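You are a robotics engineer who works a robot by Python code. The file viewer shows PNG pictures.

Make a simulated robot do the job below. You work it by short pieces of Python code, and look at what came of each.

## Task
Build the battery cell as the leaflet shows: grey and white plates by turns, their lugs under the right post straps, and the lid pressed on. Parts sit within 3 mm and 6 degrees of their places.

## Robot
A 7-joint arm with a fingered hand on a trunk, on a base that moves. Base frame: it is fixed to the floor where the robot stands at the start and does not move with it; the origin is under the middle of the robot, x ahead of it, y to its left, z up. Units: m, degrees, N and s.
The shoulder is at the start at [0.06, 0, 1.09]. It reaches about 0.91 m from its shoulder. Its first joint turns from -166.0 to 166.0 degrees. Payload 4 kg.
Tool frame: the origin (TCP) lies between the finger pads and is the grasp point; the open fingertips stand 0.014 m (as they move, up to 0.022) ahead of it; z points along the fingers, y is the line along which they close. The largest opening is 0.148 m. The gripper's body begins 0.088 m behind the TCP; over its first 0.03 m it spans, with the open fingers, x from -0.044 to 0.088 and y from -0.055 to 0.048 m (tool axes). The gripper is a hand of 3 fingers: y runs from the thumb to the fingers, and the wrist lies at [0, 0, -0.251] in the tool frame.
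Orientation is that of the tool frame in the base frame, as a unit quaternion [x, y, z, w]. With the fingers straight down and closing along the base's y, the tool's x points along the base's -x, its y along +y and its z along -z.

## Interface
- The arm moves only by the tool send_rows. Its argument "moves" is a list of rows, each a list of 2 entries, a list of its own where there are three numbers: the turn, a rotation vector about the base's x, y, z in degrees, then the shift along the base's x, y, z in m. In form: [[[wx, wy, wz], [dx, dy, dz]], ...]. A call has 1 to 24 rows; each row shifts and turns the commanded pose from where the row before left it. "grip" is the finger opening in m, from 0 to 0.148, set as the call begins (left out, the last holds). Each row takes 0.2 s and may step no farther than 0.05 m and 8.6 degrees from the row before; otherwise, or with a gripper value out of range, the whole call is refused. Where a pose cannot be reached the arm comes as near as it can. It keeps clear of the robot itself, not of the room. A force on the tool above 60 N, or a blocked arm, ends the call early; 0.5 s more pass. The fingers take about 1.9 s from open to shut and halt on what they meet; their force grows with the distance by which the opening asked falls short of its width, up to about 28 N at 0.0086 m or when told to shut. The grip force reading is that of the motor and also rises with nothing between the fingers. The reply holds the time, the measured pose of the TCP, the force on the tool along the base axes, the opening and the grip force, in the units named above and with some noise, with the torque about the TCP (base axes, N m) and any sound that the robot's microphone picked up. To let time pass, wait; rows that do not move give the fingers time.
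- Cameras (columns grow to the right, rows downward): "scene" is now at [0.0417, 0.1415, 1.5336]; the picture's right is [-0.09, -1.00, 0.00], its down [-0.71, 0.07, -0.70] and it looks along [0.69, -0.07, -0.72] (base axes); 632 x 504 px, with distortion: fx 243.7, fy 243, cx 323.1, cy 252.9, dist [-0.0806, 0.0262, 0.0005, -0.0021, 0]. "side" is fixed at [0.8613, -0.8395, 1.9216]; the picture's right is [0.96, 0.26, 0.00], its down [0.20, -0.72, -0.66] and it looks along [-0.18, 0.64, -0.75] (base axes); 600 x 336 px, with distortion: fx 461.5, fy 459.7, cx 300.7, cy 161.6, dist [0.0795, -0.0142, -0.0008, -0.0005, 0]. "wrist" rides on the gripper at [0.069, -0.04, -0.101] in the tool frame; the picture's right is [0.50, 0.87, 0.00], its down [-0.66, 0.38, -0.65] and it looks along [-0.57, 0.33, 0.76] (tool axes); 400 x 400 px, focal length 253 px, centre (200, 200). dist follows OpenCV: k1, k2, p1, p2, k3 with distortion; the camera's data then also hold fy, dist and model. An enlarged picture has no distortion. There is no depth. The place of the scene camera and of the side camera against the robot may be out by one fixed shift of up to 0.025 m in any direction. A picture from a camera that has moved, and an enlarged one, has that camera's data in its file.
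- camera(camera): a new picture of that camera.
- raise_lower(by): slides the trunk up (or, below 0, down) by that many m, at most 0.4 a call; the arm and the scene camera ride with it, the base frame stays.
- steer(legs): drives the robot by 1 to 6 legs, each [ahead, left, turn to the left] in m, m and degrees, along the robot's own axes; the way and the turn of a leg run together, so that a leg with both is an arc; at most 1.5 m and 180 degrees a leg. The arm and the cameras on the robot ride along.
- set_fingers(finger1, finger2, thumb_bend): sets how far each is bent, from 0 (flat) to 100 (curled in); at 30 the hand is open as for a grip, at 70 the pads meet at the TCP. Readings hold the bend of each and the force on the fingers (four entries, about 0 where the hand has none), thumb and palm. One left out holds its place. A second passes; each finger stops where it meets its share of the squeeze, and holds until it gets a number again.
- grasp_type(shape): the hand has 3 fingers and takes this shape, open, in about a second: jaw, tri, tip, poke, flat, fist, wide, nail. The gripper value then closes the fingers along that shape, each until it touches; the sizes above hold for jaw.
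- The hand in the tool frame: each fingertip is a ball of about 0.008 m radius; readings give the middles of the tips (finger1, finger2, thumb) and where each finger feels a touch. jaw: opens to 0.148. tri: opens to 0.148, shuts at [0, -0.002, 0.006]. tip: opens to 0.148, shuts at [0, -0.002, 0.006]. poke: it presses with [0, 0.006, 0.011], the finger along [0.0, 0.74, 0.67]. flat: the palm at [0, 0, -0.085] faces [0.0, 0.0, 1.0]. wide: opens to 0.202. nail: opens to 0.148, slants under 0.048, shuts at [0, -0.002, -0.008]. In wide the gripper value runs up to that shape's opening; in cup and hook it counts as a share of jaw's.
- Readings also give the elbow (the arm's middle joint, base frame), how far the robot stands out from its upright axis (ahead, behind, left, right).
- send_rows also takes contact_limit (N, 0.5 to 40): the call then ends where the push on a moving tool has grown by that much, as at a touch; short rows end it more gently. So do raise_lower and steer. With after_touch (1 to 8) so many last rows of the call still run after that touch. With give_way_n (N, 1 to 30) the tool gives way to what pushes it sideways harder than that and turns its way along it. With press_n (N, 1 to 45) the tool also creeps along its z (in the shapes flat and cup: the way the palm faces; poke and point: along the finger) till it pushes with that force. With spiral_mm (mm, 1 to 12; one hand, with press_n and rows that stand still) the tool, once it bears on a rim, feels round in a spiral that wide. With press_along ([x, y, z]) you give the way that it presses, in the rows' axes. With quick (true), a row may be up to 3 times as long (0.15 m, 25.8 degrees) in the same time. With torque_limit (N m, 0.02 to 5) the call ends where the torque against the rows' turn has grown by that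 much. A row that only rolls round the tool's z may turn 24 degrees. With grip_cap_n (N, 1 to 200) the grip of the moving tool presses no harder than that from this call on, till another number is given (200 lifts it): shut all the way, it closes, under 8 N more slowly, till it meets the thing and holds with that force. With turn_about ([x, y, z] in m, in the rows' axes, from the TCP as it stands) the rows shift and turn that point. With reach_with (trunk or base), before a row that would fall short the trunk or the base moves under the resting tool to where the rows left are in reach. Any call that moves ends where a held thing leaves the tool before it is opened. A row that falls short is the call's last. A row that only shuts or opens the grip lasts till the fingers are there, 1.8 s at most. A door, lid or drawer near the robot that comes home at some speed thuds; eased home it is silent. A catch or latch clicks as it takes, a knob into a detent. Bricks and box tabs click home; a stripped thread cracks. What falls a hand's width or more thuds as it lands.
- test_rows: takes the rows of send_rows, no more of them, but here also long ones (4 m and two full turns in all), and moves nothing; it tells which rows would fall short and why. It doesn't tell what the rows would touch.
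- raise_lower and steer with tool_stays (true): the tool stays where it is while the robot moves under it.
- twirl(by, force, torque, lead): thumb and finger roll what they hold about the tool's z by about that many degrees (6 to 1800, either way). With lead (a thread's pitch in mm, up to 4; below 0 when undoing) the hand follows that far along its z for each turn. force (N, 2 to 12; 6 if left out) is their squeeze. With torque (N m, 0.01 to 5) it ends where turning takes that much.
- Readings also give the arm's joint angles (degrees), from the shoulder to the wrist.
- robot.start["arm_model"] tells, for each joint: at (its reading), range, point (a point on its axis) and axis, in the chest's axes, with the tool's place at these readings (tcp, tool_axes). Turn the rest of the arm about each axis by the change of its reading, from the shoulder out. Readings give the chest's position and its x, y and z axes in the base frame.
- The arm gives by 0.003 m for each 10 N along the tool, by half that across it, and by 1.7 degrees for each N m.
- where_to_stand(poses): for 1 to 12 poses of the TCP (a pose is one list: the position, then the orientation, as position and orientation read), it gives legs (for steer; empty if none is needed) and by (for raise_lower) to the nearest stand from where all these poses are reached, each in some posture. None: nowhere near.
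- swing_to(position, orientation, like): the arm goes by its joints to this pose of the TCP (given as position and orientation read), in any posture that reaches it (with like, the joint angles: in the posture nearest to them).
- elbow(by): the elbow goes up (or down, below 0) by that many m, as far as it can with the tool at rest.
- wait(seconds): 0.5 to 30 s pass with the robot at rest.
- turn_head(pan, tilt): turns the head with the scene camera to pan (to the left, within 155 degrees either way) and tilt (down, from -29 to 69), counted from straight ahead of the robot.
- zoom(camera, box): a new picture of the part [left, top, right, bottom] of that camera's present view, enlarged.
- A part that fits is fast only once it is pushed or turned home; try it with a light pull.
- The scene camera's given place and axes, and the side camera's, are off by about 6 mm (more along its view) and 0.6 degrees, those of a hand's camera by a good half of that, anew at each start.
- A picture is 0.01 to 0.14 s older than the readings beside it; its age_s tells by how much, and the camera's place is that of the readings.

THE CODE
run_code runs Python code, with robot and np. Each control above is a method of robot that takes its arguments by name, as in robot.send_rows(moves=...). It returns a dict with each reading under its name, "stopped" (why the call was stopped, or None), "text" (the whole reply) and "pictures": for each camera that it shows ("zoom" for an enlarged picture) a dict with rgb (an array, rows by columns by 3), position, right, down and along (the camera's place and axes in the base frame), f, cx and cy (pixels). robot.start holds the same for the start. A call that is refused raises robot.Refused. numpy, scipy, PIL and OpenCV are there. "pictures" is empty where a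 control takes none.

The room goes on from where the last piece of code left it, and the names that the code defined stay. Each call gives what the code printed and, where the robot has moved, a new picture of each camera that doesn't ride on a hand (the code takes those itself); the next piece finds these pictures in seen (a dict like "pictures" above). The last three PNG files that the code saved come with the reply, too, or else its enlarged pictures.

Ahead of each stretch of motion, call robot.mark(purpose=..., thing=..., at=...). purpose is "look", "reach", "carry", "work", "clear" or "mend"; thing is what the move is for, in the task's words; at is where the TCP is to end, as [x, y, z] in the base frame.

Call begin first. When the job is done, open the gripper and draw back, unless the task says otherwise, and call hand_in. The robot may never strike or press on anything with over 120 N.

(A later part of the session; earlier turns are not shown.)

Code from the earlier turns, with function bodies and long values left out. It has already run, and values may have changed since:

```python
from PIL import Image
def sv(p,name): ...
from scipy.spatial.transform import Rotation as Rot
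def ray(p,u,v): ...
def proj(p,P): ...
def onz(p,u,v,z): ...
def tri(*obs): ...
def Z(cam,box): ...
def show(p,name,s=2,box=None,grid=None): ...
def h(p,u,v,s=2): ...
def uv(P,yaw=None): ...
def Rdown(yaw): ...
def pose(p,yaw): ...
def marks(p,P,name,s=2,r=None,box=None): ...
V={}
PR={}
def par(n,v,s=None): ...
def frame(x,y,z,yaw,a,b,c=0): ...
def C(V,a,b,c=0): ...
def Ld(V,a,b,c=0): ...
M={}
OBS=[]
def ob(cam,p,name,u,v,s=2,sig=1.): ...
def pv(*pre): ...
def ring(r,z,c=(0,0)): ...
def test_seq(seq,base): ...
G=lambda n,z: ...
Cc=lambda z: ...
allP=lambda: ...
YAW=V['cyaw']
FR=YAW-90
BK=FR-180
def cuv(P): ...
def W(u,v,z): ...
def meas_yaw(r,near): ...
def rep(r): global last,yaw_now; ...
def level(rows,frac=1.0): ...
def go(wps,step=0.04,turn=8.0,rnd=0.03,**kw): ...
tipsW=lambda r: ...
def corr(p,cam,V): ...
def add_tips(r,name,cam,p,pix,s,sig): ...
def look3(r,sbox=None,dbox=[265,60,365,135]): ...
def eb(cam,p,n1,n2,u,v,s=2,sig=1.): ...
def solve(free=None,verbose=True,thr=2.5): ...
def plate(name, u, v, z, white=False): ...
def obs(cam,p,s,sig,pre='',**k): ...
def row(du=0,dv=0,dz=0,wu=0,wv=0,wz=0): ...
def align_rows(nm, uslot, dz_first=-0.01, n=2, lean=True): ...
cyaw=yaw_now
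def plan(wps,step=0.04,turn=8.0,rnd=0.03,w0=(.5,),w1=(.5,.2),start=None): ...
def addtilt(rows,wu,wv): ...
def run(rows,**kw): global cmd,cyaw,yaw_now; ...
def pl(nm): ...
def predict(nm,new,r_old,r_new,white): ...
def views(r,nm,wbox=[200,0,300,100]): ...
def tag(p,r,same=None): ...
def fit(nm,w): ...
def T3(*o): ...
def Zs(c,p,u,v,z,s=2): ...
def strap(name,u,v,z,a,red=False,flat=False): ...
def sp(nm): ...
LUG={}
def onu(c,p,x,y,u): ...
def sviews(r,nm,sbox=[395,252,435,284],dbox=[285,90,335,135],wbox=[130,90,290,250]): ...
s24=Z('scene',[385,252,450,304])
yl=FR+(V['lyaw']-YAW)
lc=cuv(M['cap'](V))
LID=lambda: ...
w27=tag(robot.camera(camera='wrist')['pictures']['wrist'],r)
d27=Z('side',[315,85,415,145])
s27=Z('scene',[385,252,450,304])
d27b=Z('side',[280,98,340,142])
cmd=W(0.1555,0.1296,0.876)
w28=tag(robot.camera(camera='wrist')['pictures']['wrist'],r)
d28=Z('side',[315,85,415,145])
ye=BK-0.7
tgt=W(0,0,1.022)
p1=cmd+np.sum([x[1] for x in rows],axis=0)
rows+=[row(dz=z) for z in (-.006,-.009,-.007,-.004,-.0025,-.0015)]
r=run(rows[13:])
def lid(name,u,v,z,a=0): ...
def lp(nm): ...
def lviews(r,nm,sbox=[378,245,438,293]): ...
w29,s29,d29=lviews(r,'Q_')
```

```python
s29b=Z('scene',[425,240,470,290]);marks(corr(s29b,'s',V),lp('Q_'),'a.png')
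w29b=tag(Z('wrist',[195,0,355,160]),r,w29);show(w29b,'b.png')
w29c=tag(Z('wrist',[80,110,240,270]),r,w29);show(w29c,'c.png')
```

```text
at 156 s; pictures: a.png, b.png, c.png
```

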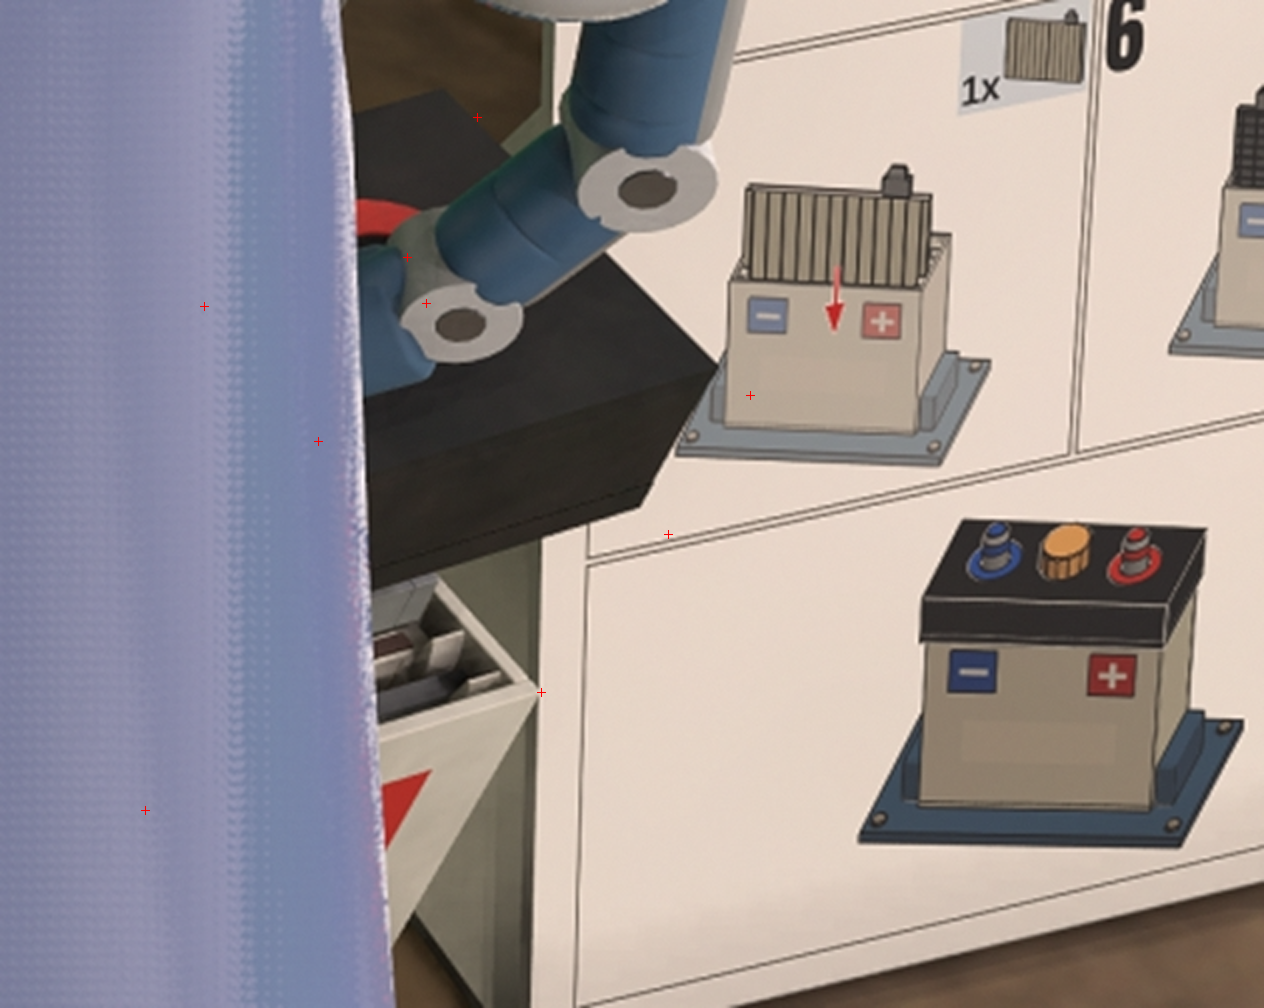

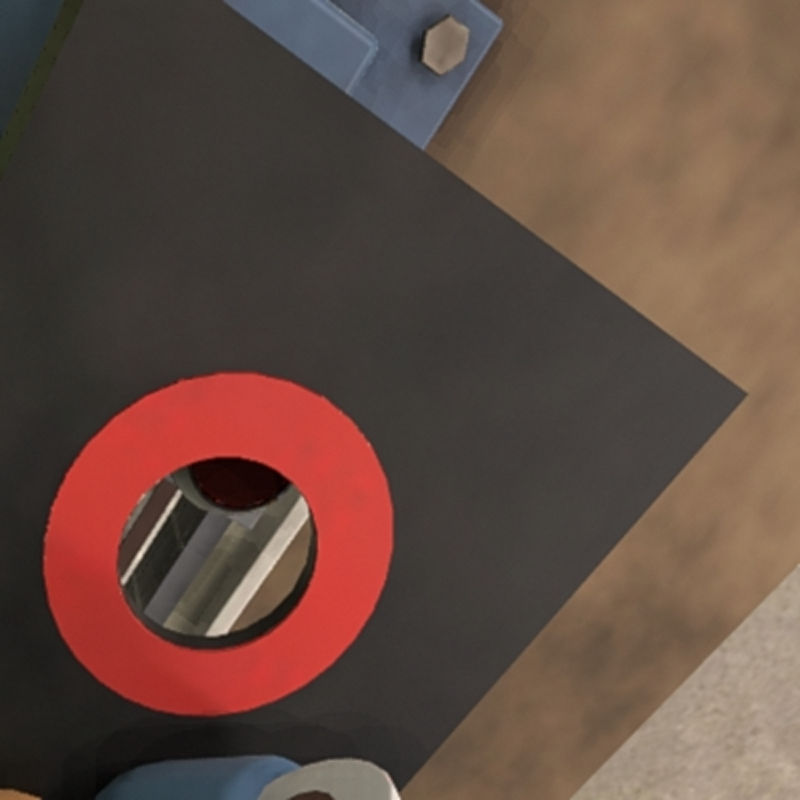

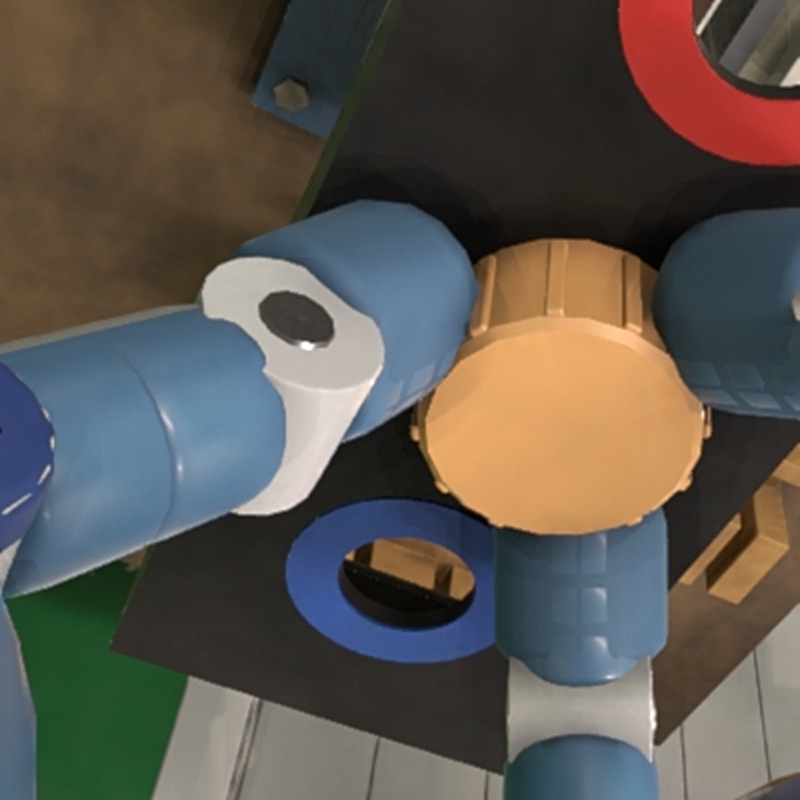

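```python
obs('s',s29b,2,2.,'Q_',BR=(443,89),FR=(719,367),FRb=(640,506),cFR=(540,690));eb('s',s29b,'Q_FRb','Q_FLb',380,586,2,2)
obs('w',w29b,2,2.,'Q_',FR=(749,394),hr=(218,553),boltFR=(445,45));eb('w',w29b,'Q_FR','Q_BR',223,0,2,2);eb('w',w29b,'Q_FR','Q_FL',403,790,2,2)
obs('w',w29c,2,2.,'Q_',BL=(111,649),hb=(408,583),boltBL=(291,95));eb('w',w29c,'Q_BL','Q_FL',500,774,2,2)
obs('d',d29,2,1.5,'Q_',FR=(443,403),BR=(699,408),FRb=(442,487),BRb=(695,493),hr=(573,302),hb=(583,66),cap=(577,138))
V['Q_u']=.004;V['Q_z']=.977
for k in range(4): solve(['Q_','lH','lW','lL','lh',f"n{w29['id']}_"],verbose=(k==3),thr=3.3)
pv('Q_','l',f"n{w29['id']}_")
marks(corr(w29,'w',V),lp('Q_'),'a.png',s=3);marks(corr(d29,'d',V),lp('Q_'),'b.png')
```

```text
rms 0.7778924034234321
  big 232 w H_BLf [-4.4  0.3]
  big 298 s R_FL [-3.4  2.2]
  big 303 d R_FR [1.5 3.2]
  big 351 d Q_FR [ 0.1 -5.9]
  big 352 d Q_BR [ 0.2 -4.5]
lx=0.7488±0.0004, ly=0.3028±0.0004, lz=0.8310±0.0008, lyaw=20.1051±0.0895, lL=0.1573±0.0002, lW=0.0625±0.0002, lh=0.0451±0.0001, lH=0.0314±0.0004, Q_u=0.0042±0.0002, Q_v=0.0029±0.0002, Q_z=0.9769±0.0004, Q_a=0.3010±0.1120, Q_l=0.3251±0.2589, Q_r=-0.3765±0.2043, n25_0=0.0871±0.0786, n25_1=0.0757±0.0838, n25_2=0.0125±0.0896, n25_3=0.0003±0.0002, n25_4=-0.0003±0.0002, n25_5=0.0009±0.0004
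at 156 s; pictures: a.png, b.png
```

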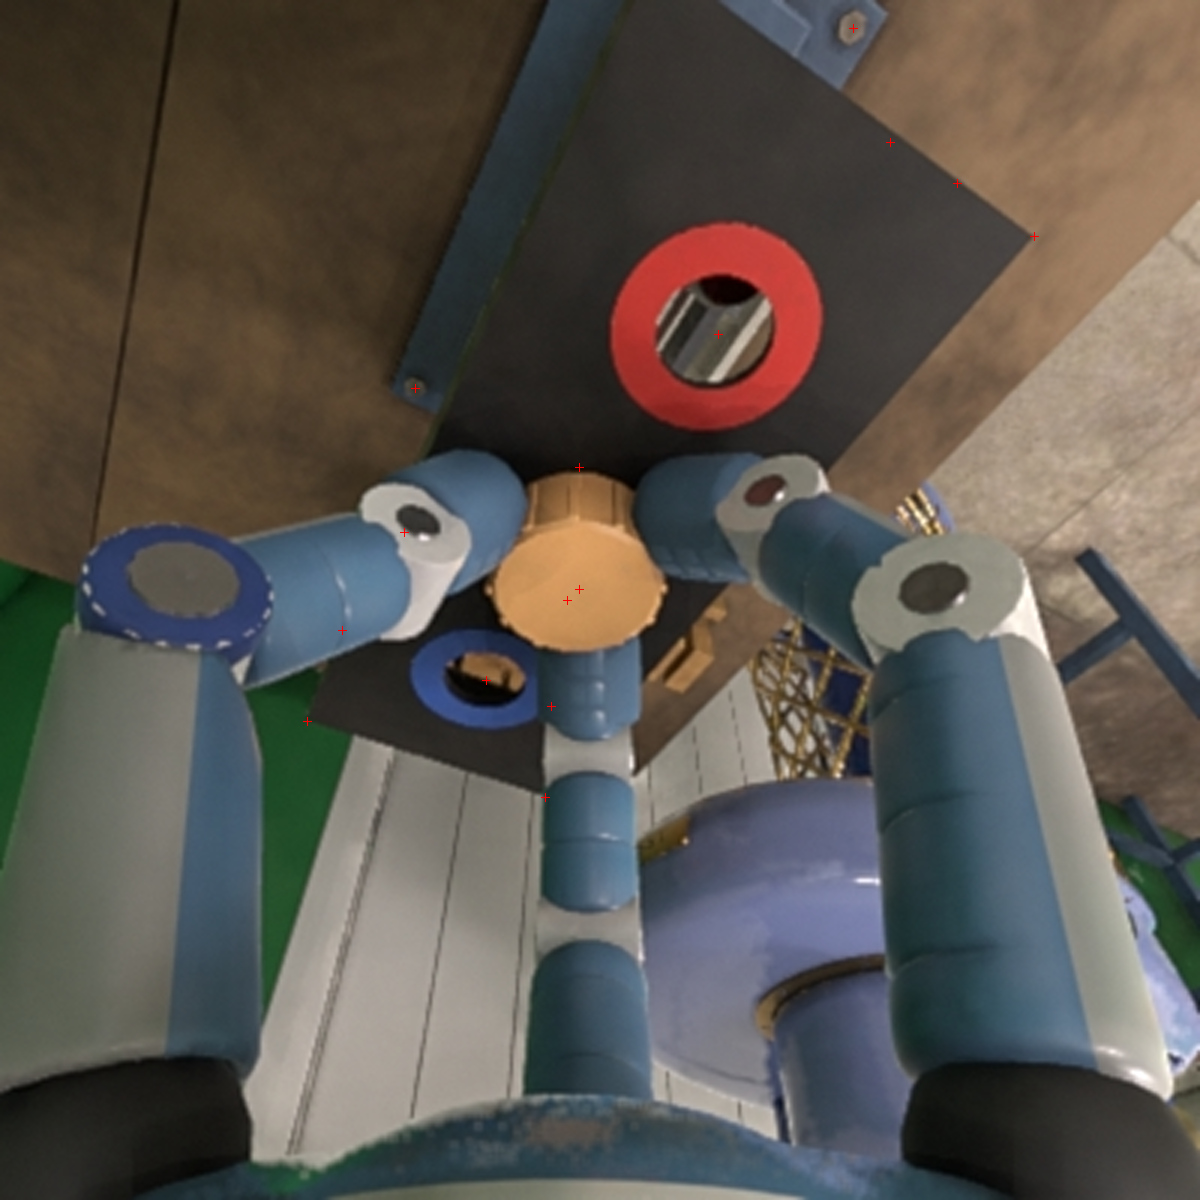

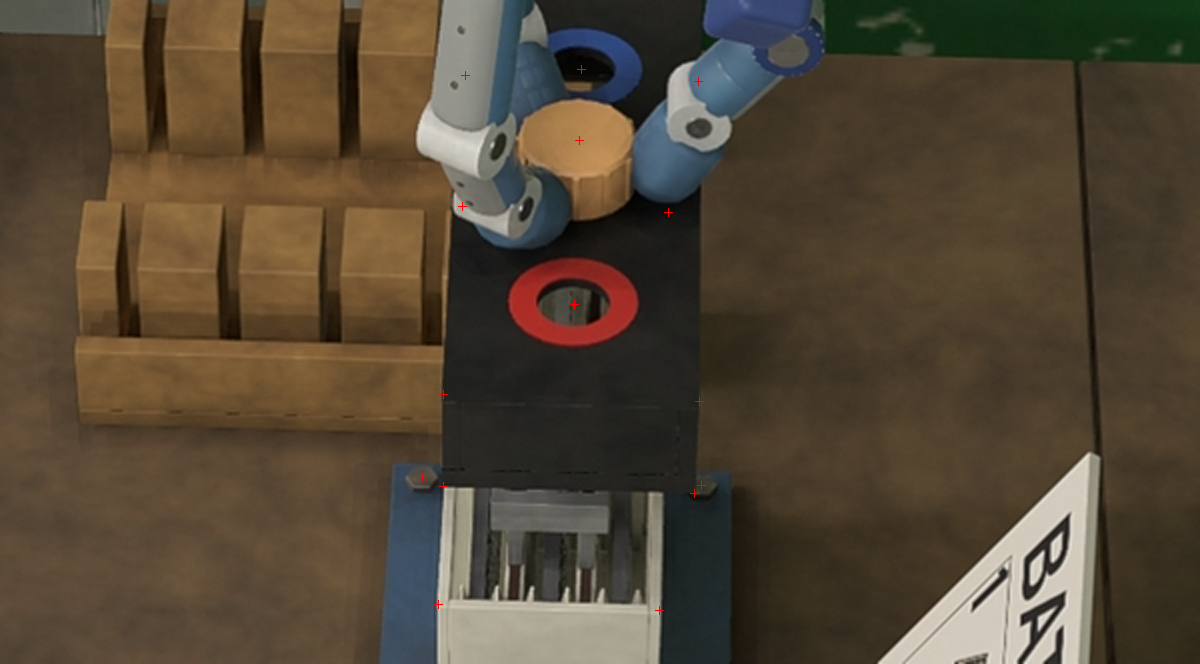

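```python
OBS[:]=[o for i,o in enumerate(OBS) if i not in (351,352)]
for k in range(3): solve(['Q_','lH','lW','lL','lh',f"n{w29['id']}_"],verbose=(k==2),thr=3.3)
pv('Q_','lH')
rows=align_rows('Q_',0.0,-0.006,n=3)+[row(dz=z) for z in (-.004,-.004,-.003,-.002,-.001)]
r=run(rows,contact_limit=3)
lid('S_',0,0,V['Q_z']-0.020)
def lviews2(r,nm):
    w=tag(Z('wrist',[195,0,355,160]),r);w2=tag(Z('wrist',[80,110,240,270]),r,w);d=Z('side',[275,92,345,150]);s=Z('scene',[415,245,460,295])
    im=[]
    for k,p in enumerate((w,w2)):
        marks(corr(p,'w',V),lp(nm),'a.png');im.append(np.array(Image.open('a.png')))
    Image.fromarray(np.hstack(im)).save('a.png')
    marks(corr(s,'s',V),lp(nm),'b.png');marks(corr(d,'d',V),lp(nm),'c.png');return w,w2,s,d
w30,w30c,s30,d30=lviews2(r,'S_')
```

```text
rms 0.7362470401017321
  big 232 w H_BLf [-4.4  0.3]
  big 298 s R_FL [-3.4  2.2]
  big 303 d R_FR [1.5 3.2]
lH=0.0319±0.0004, Q_u=0.0041±0.0002, Q_v=0.0030±0.0002, Q_z=0.9765±0.0004, Q_a=0.3059±0.1157, Q_l=0.2566±0.2629, Q_r=-0.7025±0.1972
corr -0.0043272365657891654 -0.0036129718572509876 0.702502399905252 -0.2565996920994931 -0.3059454311722573
t=157.9 stop=None uvz=[-0.0027 -0.0021  1.0004] yaw-FR=-181.01 tilt(u,v)=0.21,1.03 F(u,v,z)=0.0,0.0,-0.9 M=[-0.01, 0.01, 0.01] gap=0.0274 gf=23.9
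  tips [[0.0149, 0.0081, 0.005], [-0.0173, 0.0092, 0.0046], [-0.0001, -0.0216, 0.0048]] ff [18.6, 22.3, 0.0, 0.0, 23.9, 0.0] j [-14.7, 39.6, -60.2, 92.5, 36.9, 70.3, 114.3] trunk [-0.525, 0.065]
  >> touch: [[0.0113, 0.0059, 0.0054], [-0.0143, 0.0079, 0.005], [-0.0007, -0.017, 0.0052]]
  cmd [-0.0043 -0.0036  1.002 ] err [ 0.0016  0.0015 -0.0016]
at 158 s; pictures: scene, side, a.png, b.png, c.png
```

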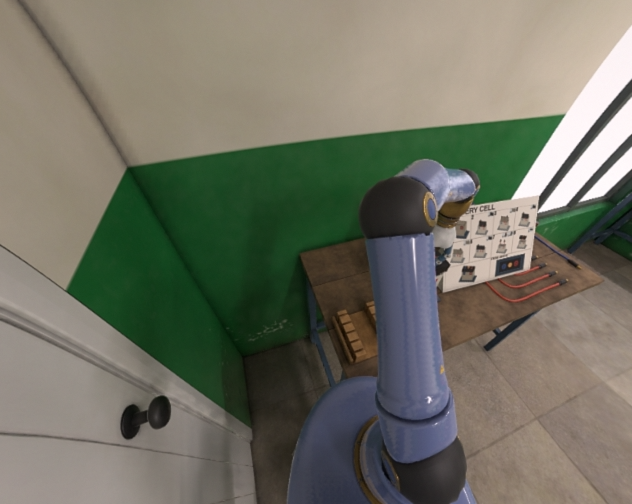

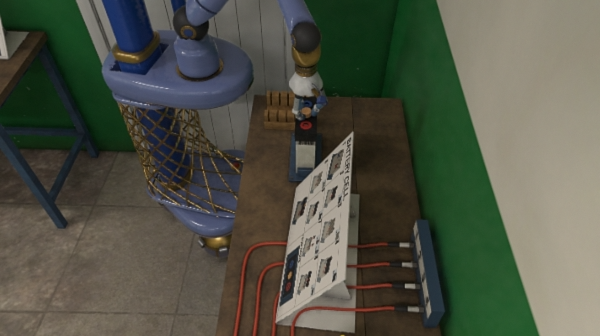

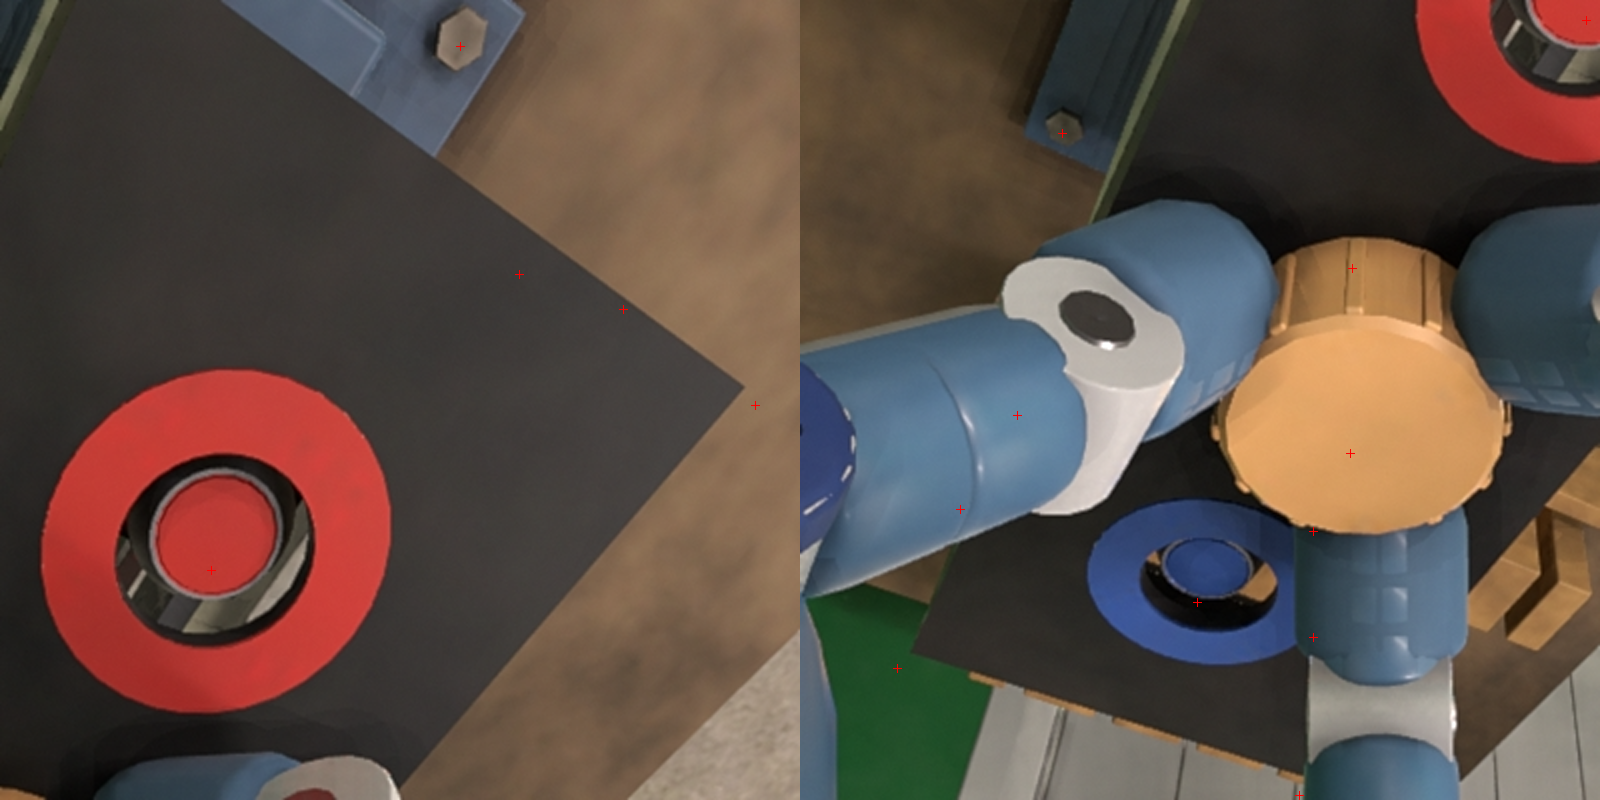

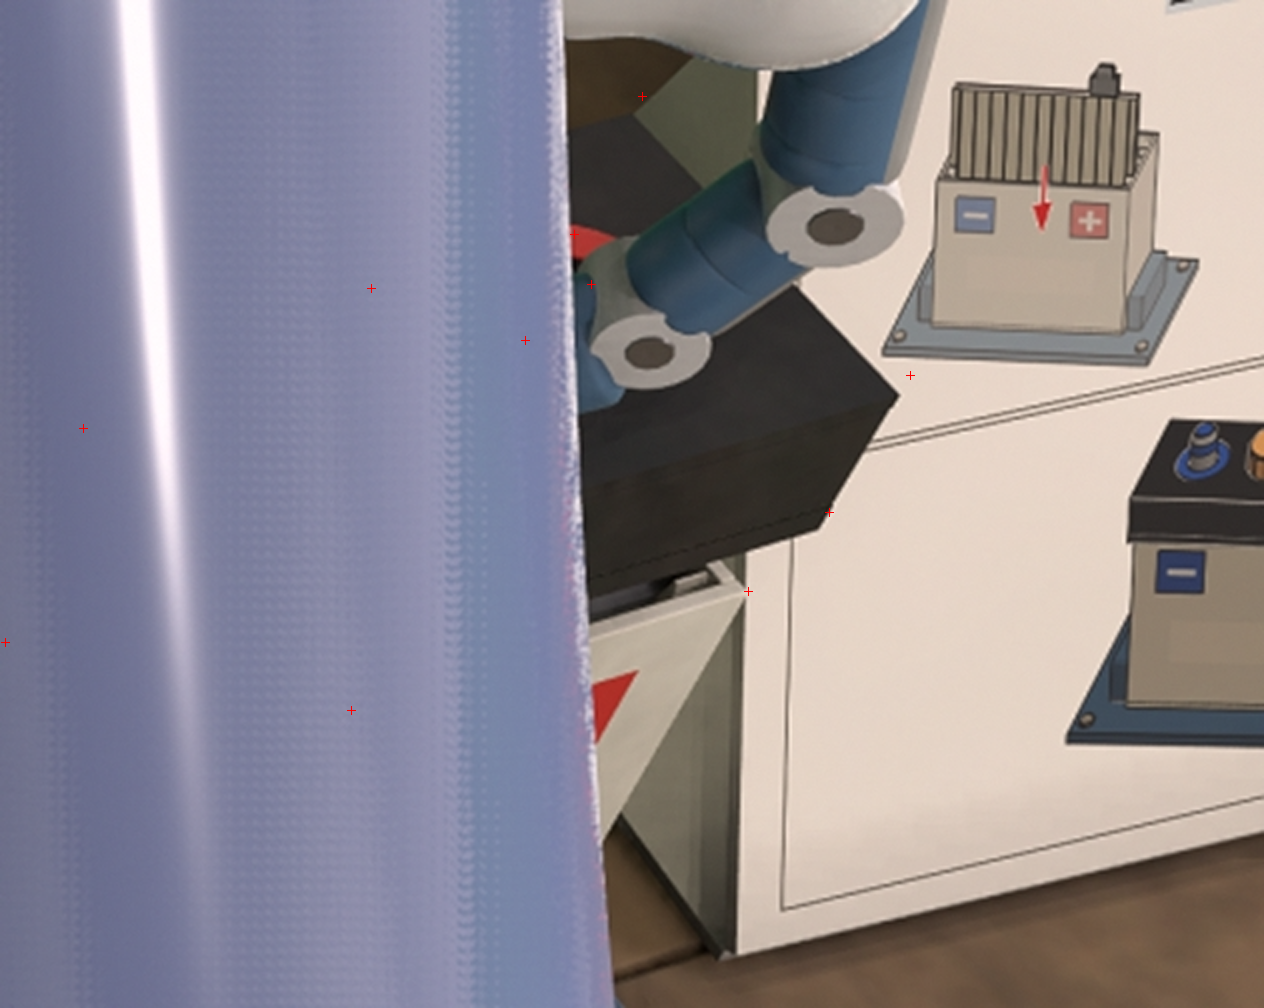

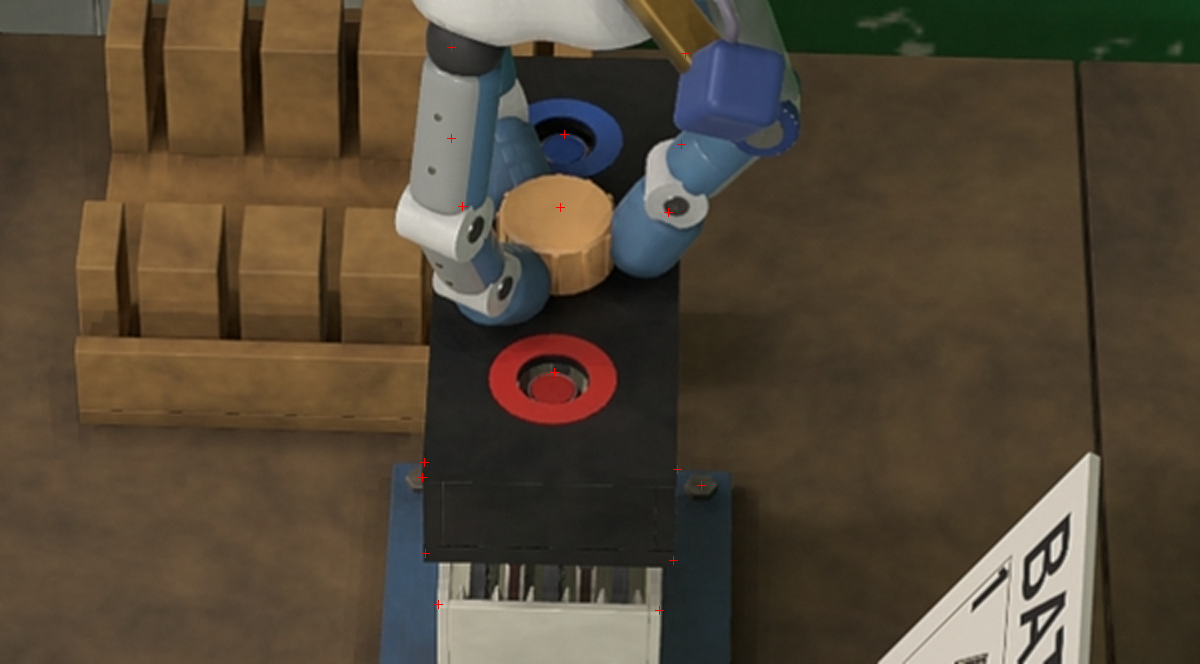

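```python
M['redpost']=lambda V,X=W(*LUG['redpost']):X;M['bluepost']=lambda V,X=W(*LUG['bluepost']):X
obs('w',w30,2,2.,'S_',FR=(746,387),hr=(215,552),boltFR=(461,38),redpost=(217,536));eb('w',w30,'S_FR','S_BR',221,0,2,2);eb('w',w30,'S_FR','S_FL',402,783,2,2)
obs('w',w30c,2,2.,'S_',BL=(113,651),hb=(409,584),boltBL=(264,127),bluepost=(408,567));eb('w',w30c,'S_BL','S_FL',500,775,2,2)
obs('s',s30,2,2.,'S_',BR=(636,115),FR=(899,395),FRb=(819,528),cFR=(747,590));eb('s',s30,'S_FRb','S_FLb',595,597,2,2)
obs('d',d30,2,1.5,'S_',FRb=(422,561),BRb=(674,566),hr=(552,380),hb=(564,139),cap=(555,214))
V['S_z']=.954
fit('S_',w30)
for n in ['FLb','FRb','BLb','BRb']: print(n,cuv(M['S_'+n](V)))
```

```text
rms 0.7330632357240057
  big 232 w H_BLf [-4.4  0.3]
  big 298 s R_FL [-3.4  2.2]
  big 303 d R_FR [1.5 3.2]
S_u=-0.0004±0.0002, S_v=0.0006±0.0001, S_z=0.9535±0.0002, S_a=0.0901±0.1104, S_l=-0.2906±0.2681, S_r=0.3476±0.1607, n26_0=0.0350±0.0723, n26_1=0.1233±0.0859, n26_2=-0.0686±0.0846, n26_3=0.0001±0.0002, n26_4=0.0009±0.0002, n26_5=0.0006±0.0003
FLb [-0.0318  0.0792  0.9538]
FRb [-0.0315 -0.0781  0.9528]
BLb [0.0307 0.0793 0.9541]
BRb [ 0.0309 -0.078   0.9532]
at 158 s; pictures: none, as the robot has not moved
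```

```python
rows=[row(0.0002,-0.0002,-0.0015,-0.12,0.1,0)]*2+[row(dz=-0.002)]*6+[row(dz=-0.0012)]*10
r=run(rows,contact_limit=5)
print(r['text'])
lid('T_',0,0,0.930)
w31,w31c,s31,d31=lviews2(r,'T_')
```

```text
t=162.3 stop=stopped in row 18: the force on the tool changed by as much as was asked; the commanded pose now lies on the row's line, as far along as the tool got uvz=[-0.0032 -0.0039  0.9757] yaw-FR=-181.17 tilt(u,v)=0.08,0.64 F(u,v,z)=0.1,1.8,1.8 M=[0.02, 0.03, 0.01] gap=0.0278 gf=23.7
  tips [[0.0149, 0.0081, 0.005], [-0.0173, 0.0092, 0.0046], [-0.0001, -0.0216, 0.0048]] ff [17.5, 23.9, 0.0, 0.0, 24.2, 0.0] j [-14.1, 41.3, -58.6, 94.3, 38.3, 67.0, 113.3] trunk [-0.524, 0.066]
  >> touch: [[0.011, 0.0063, 0.0045], [-0.0139, 0.0069, 0.0059], [-0.0001, -0.0171, 0.0056]]
  cmd [-0.0043 -0.0036  1.002 ] err [ 0.0011 -0.0002 -0.0263]
time: 162.3
position: [0.6243, 0.136, 0.9757]
orientation: [0.778, -0.628, -0.004, -0.004]
ft_force: [-0.3, 1.8, 1.8]
moment: [0.02, 0.03, 0.01]
finger_gap: 0.0278
grasp_force: 23.7
shape: jaw
bend: [66.0, 64.0, 62.0]
finger forces: [17.5, 23.9, 0.0, 0.0, 24.2, 0.0]
fingertips: [[0.0149, 0.0081, 0.005], [-0.0173, 0.0092, 0.0046], [-0.0001, -0.0216, 0.0048]]
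touch: [[0.011, 0.0063, 0.0045], [-0.0139, 0.0069, 0.0059], [-0.0001, -0.0171, 0.0056]]
joint angles: [-14.1, 41.3, -58.6, 94.3, 38.3, 67.0, 113.3]
elbow: [0.4266, 0.3711, 1.3303]
joints allow a turn about the tool's z of: [70.0, -360.0]
trunk travel left (down, up): [-0.524, 0.066]
robot x, y, heading: [0.1321, 0.3423, -0.1]
stands out: [0.572, 0.339, 0.328, 0.328]
chest position: [0.1297, 0.3441, 1.089]
chest axes: [[1.0, -0.0038, 0.0], [0.0038, 1.0, -0.0003], [0.0, 0.0003, 1.0]]
head pan, tilt: [-5.4, 45.8]
stopped in row 18: the force on the tool changed by as much as was asked; the commanded pose now lies on the row's line, as far along as the tool got
at 162 s; pictures: scene, side, a.png, b.png, c.png
```

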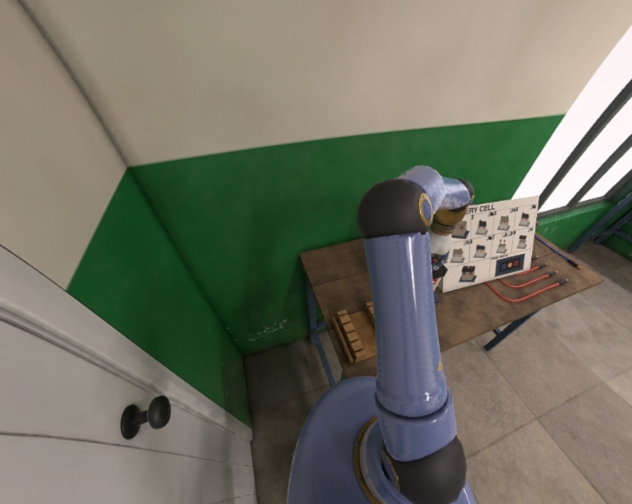

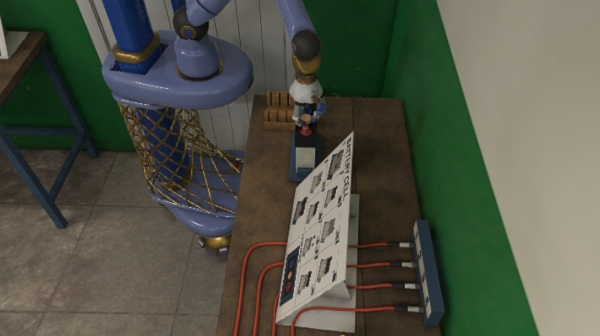

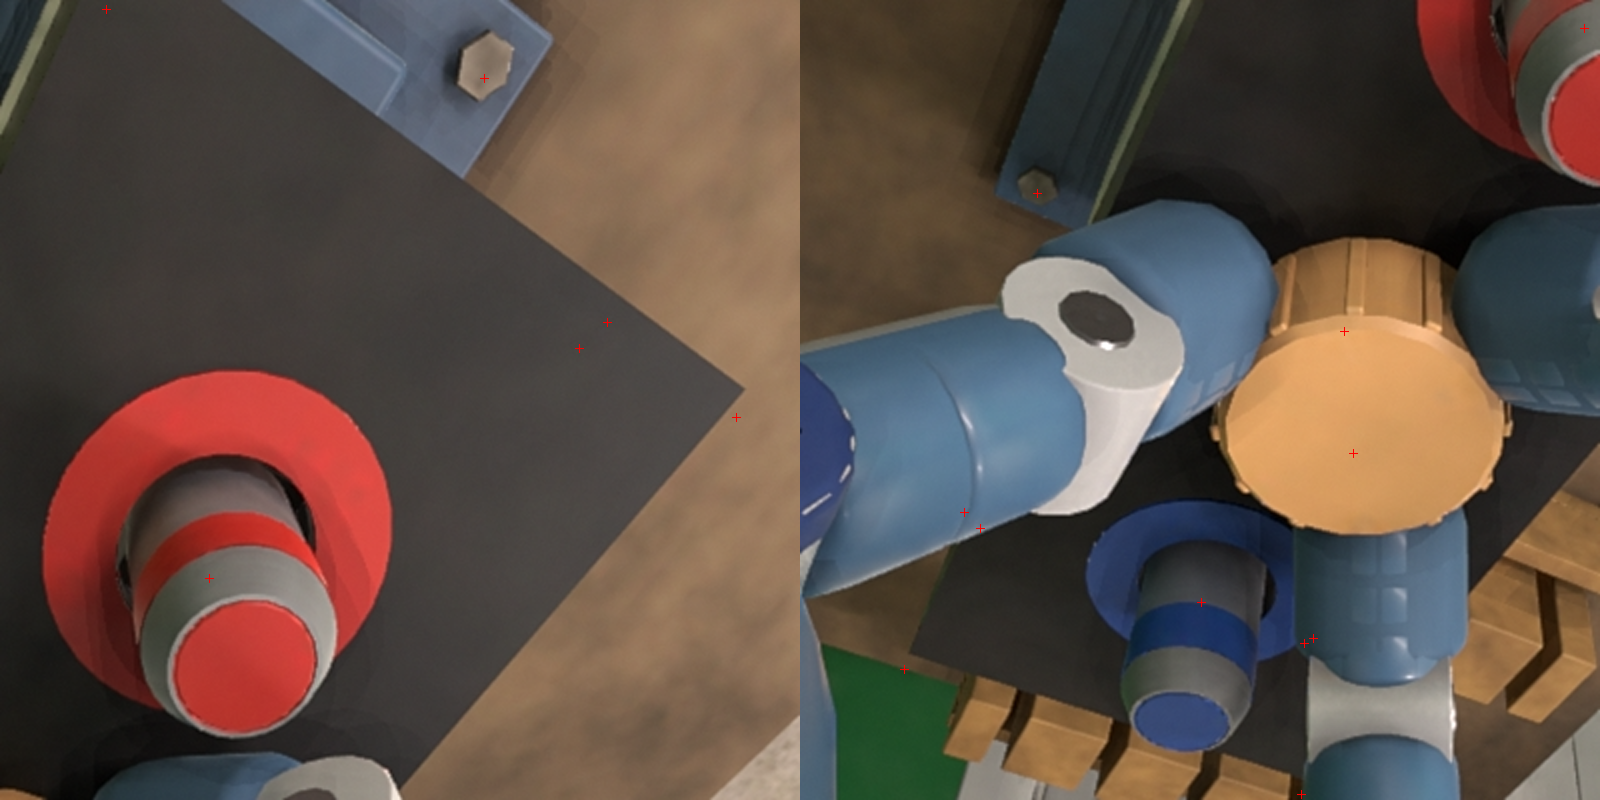

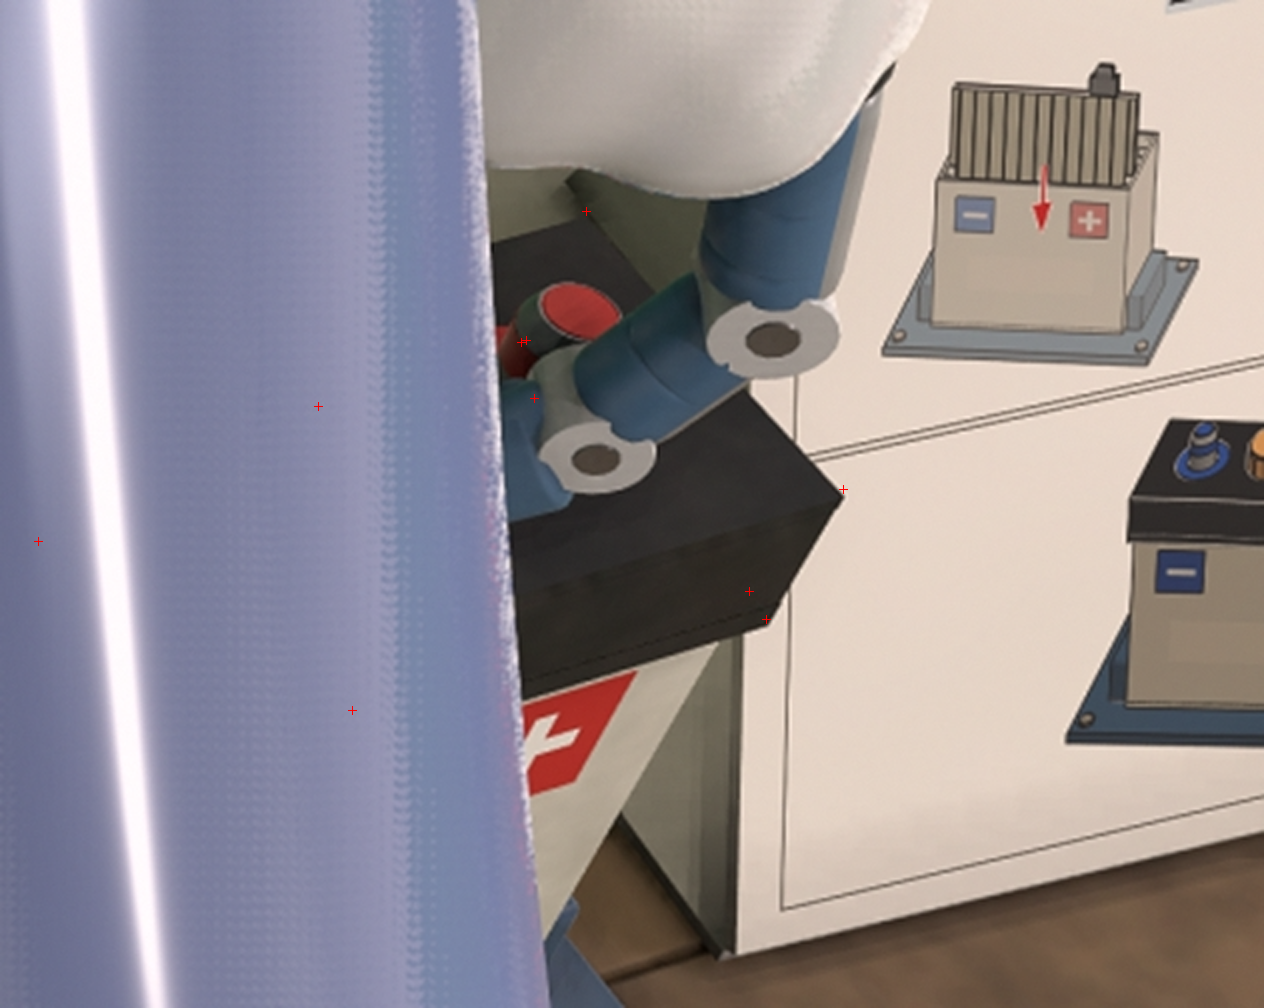

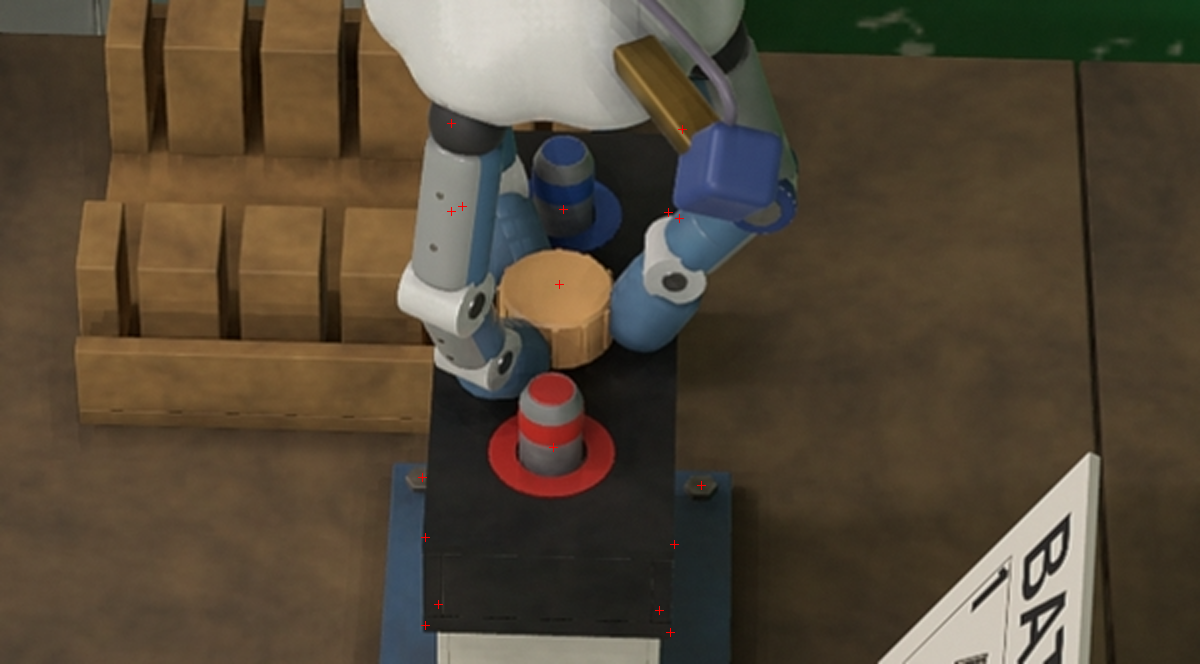

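```python
robot.mark(purpose='work',thing='lid',at=list(map(float,cmd-[0,0,0.002])))
r=robot.send_rows(moves=[row()]*8,press_n=30);rep(r);print(r['text'])
d32=Z('side',[275,100,345,158]);marks(corr(d32,'d',V),lp('T_'),'a.png')
s32=Z('scene',[415,245,460,295]);marks(corr(s32,'s',V),lp('T_'),'b.png')
```

```text
t=164.1 stop=None uvz=[-0.0038 -0.0032  0.975 ] yaw-FR=-181.17 tilt(u,v)=0.65,0.65 F(u,v,z)=1.5,2.9,27.7 M=[0.21, 0.02, -0.05] gap=0.0294 gf=24.0
  tips [[0.015, 0.0071, 0.004], [-0.0173, 0.0092, 0.0046], [-0.0001, -0.0216, 0.0048]] ff [26.1, 35.0, 0.0, 0.0, 34.3, 0.0] j [-13.7, 41.4, -58.3, 94.4, 38.7, 66.7, 112.9] trunk [-0.524, 0.066]
  >> touch: [[0.0108, 0.0061, 0.0051], [-0.0142, 0.0091, 0.0082], [0.0009, -0.0181, 0.0068]]
  >> heard: snap
time: 164.1
position: [0.6236, 0.1365, 0.975]
orientation: [0.778, -0.628, -0.001, -0.008]
ft_force: [0.8, 3.2, 27.7]
mean force: [0.9, 3.47, 24.06]
moment: [0.21, 0.02, -0.05]
finger_gap: 0.0294
grasp_force: 24.0
shape: jaw
bend: [66.0, 64.0, 62.0]
finger forces: [26.1, 35.0, 0.0, 0.0, 34.3, 0.0]
fingertips: [[0.015, 0.0071, 0.004], [-0.0173, 0.0092, 0.0046], [-0.0001, -0.0216, 0.0048]]
touch: [[0.0108, 0.0061, 0.0051], [-0.0142, 0.0091, 0.0082], [0.0009, -0.0181, 0.0068]]
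joint angles: [-13.7, 41.4, -58.3, 94.4, 38.7, 66.7, 112.9]
elbow: [0.425, 0.3681, 1.3296]
joints allow a turn about the tool's z of: [70.0, -360.0]
trunk travel left (down, up): [-0.524, 0.066]
robot x, y, heading: [0.1321, 0.3423, -0.1]
stands out: [0.571, 0.339, 0.329, 0.328]
chest position: [0.128, 0.3454, 1.0895]
chest axes: [[1.0, -0.0038, 0.0014], [0.0038, 1.0, -0.001], [-0.0014, 0.001, 1.0]]
head pan, tilt: [-5.4, 45.8]
heard: snap
at 164 s; pictures: scene, side, a.png, b.png
```

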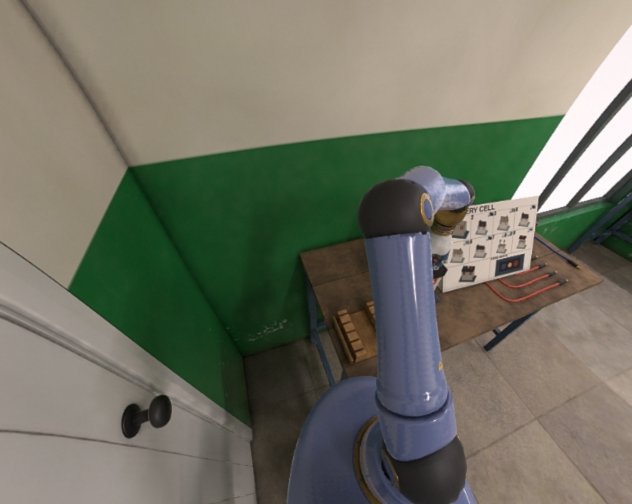

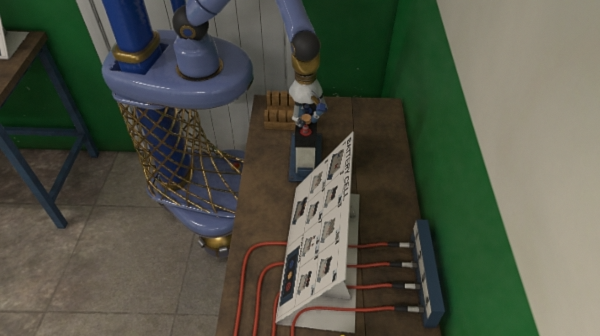

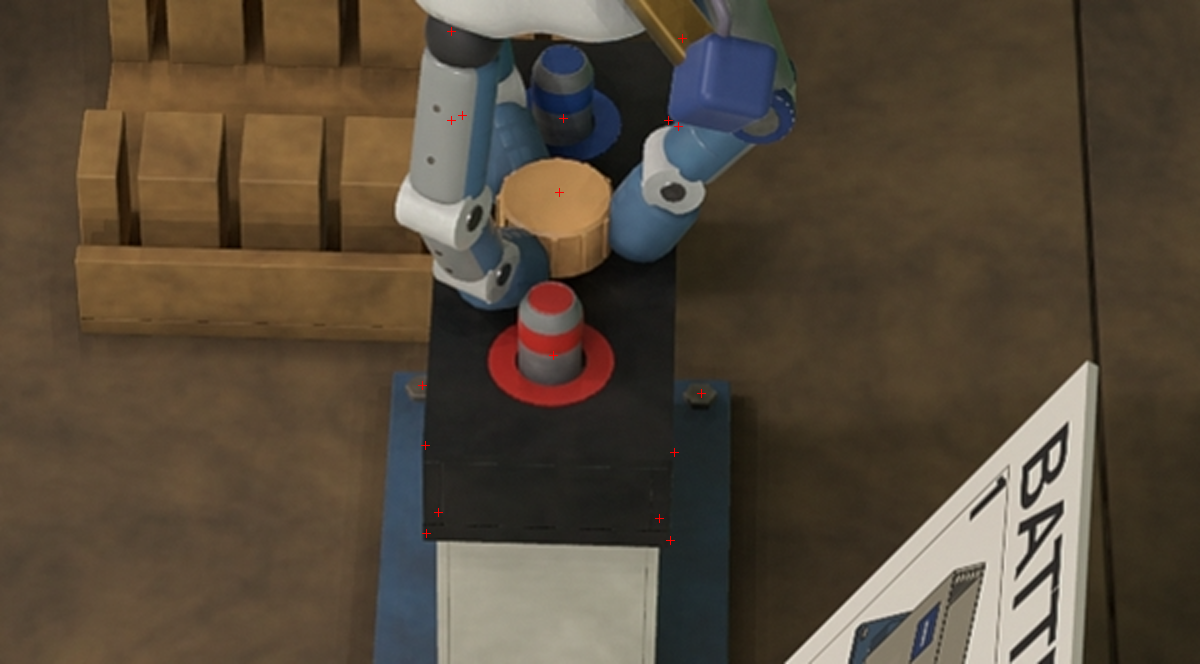

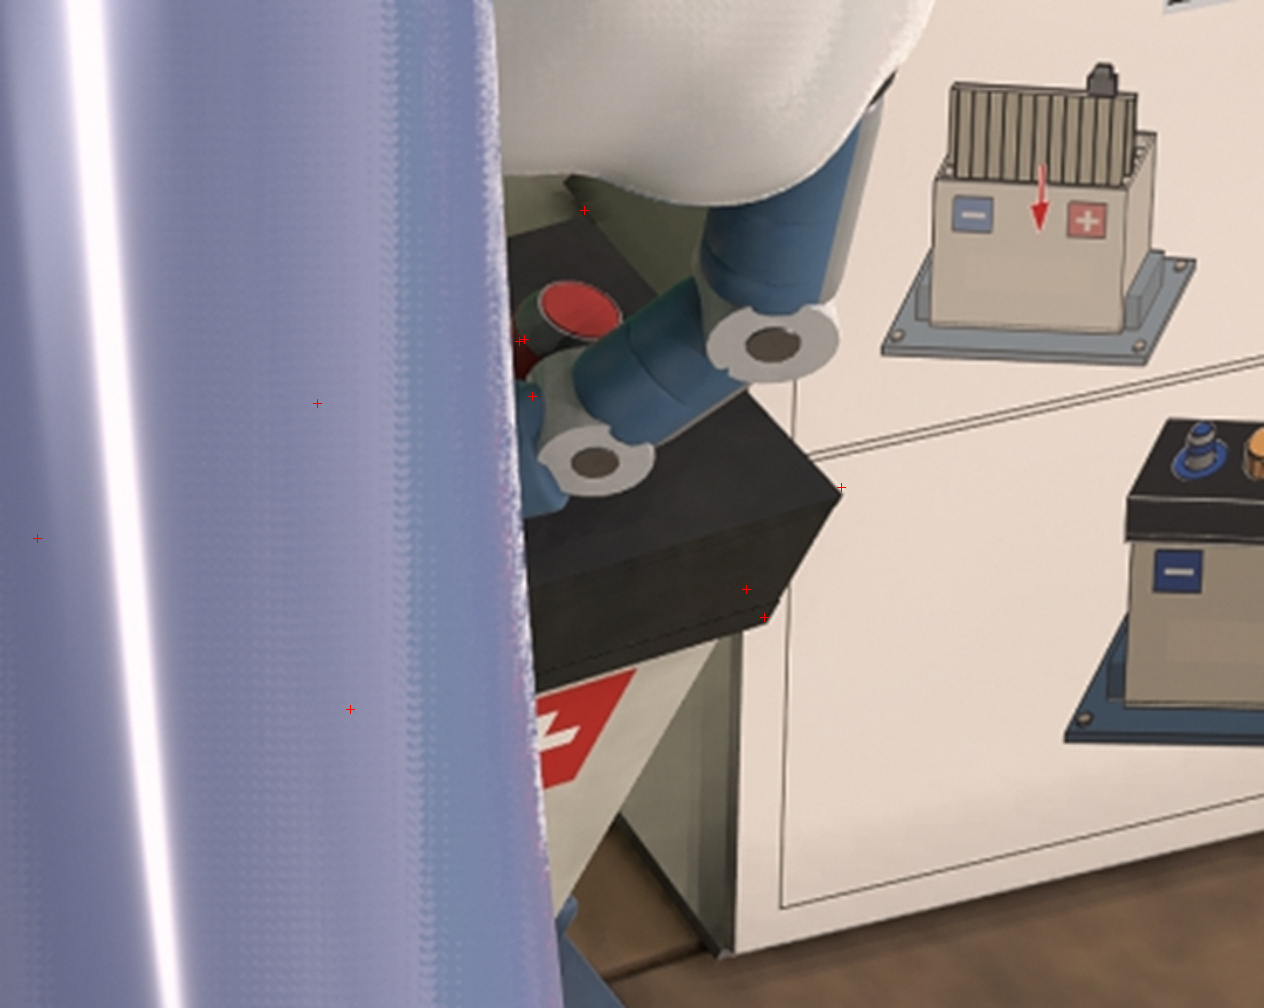

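```python
r=robot.send_rows(moves=[row(dz=0.002)]*3+[row(dz=0.001)]+[row()]*2);rep(r);print(r.get('mean force'))
```

```text
t=165.4 stop=None uvz=[-0.0032 -0.0028  0.9752] yaw-FR=-181.01 tilt(u,v)=0.40,0.60 F(u,v,z)=0.9,1.7,13.1 M=[0.13, 0.0, -0.02] gap=0.0295 gf=24.0
  tips [[0.015, 0.0071, 0.004], [-0.0173, 0.0092, 0.0046], [-0.0001, -0.0216, 0.0048]] ff [23.4, 31.0, 0.0, 0.1, 28.3, 0.0] j [-13.9, 41.3, -58.3, 94.3, 38.5, 66.8, 113.2] trunk [-0.524, 0.066]
  >> touch: [[0.0112, 0.0062, 0.0041], [-0.0144, 0.0078, 0.0055], [0.0, -0.0176, 0.0056]]
[-0.11, 2.77, 13.12]
at 165 s; pictures: scene, side
```

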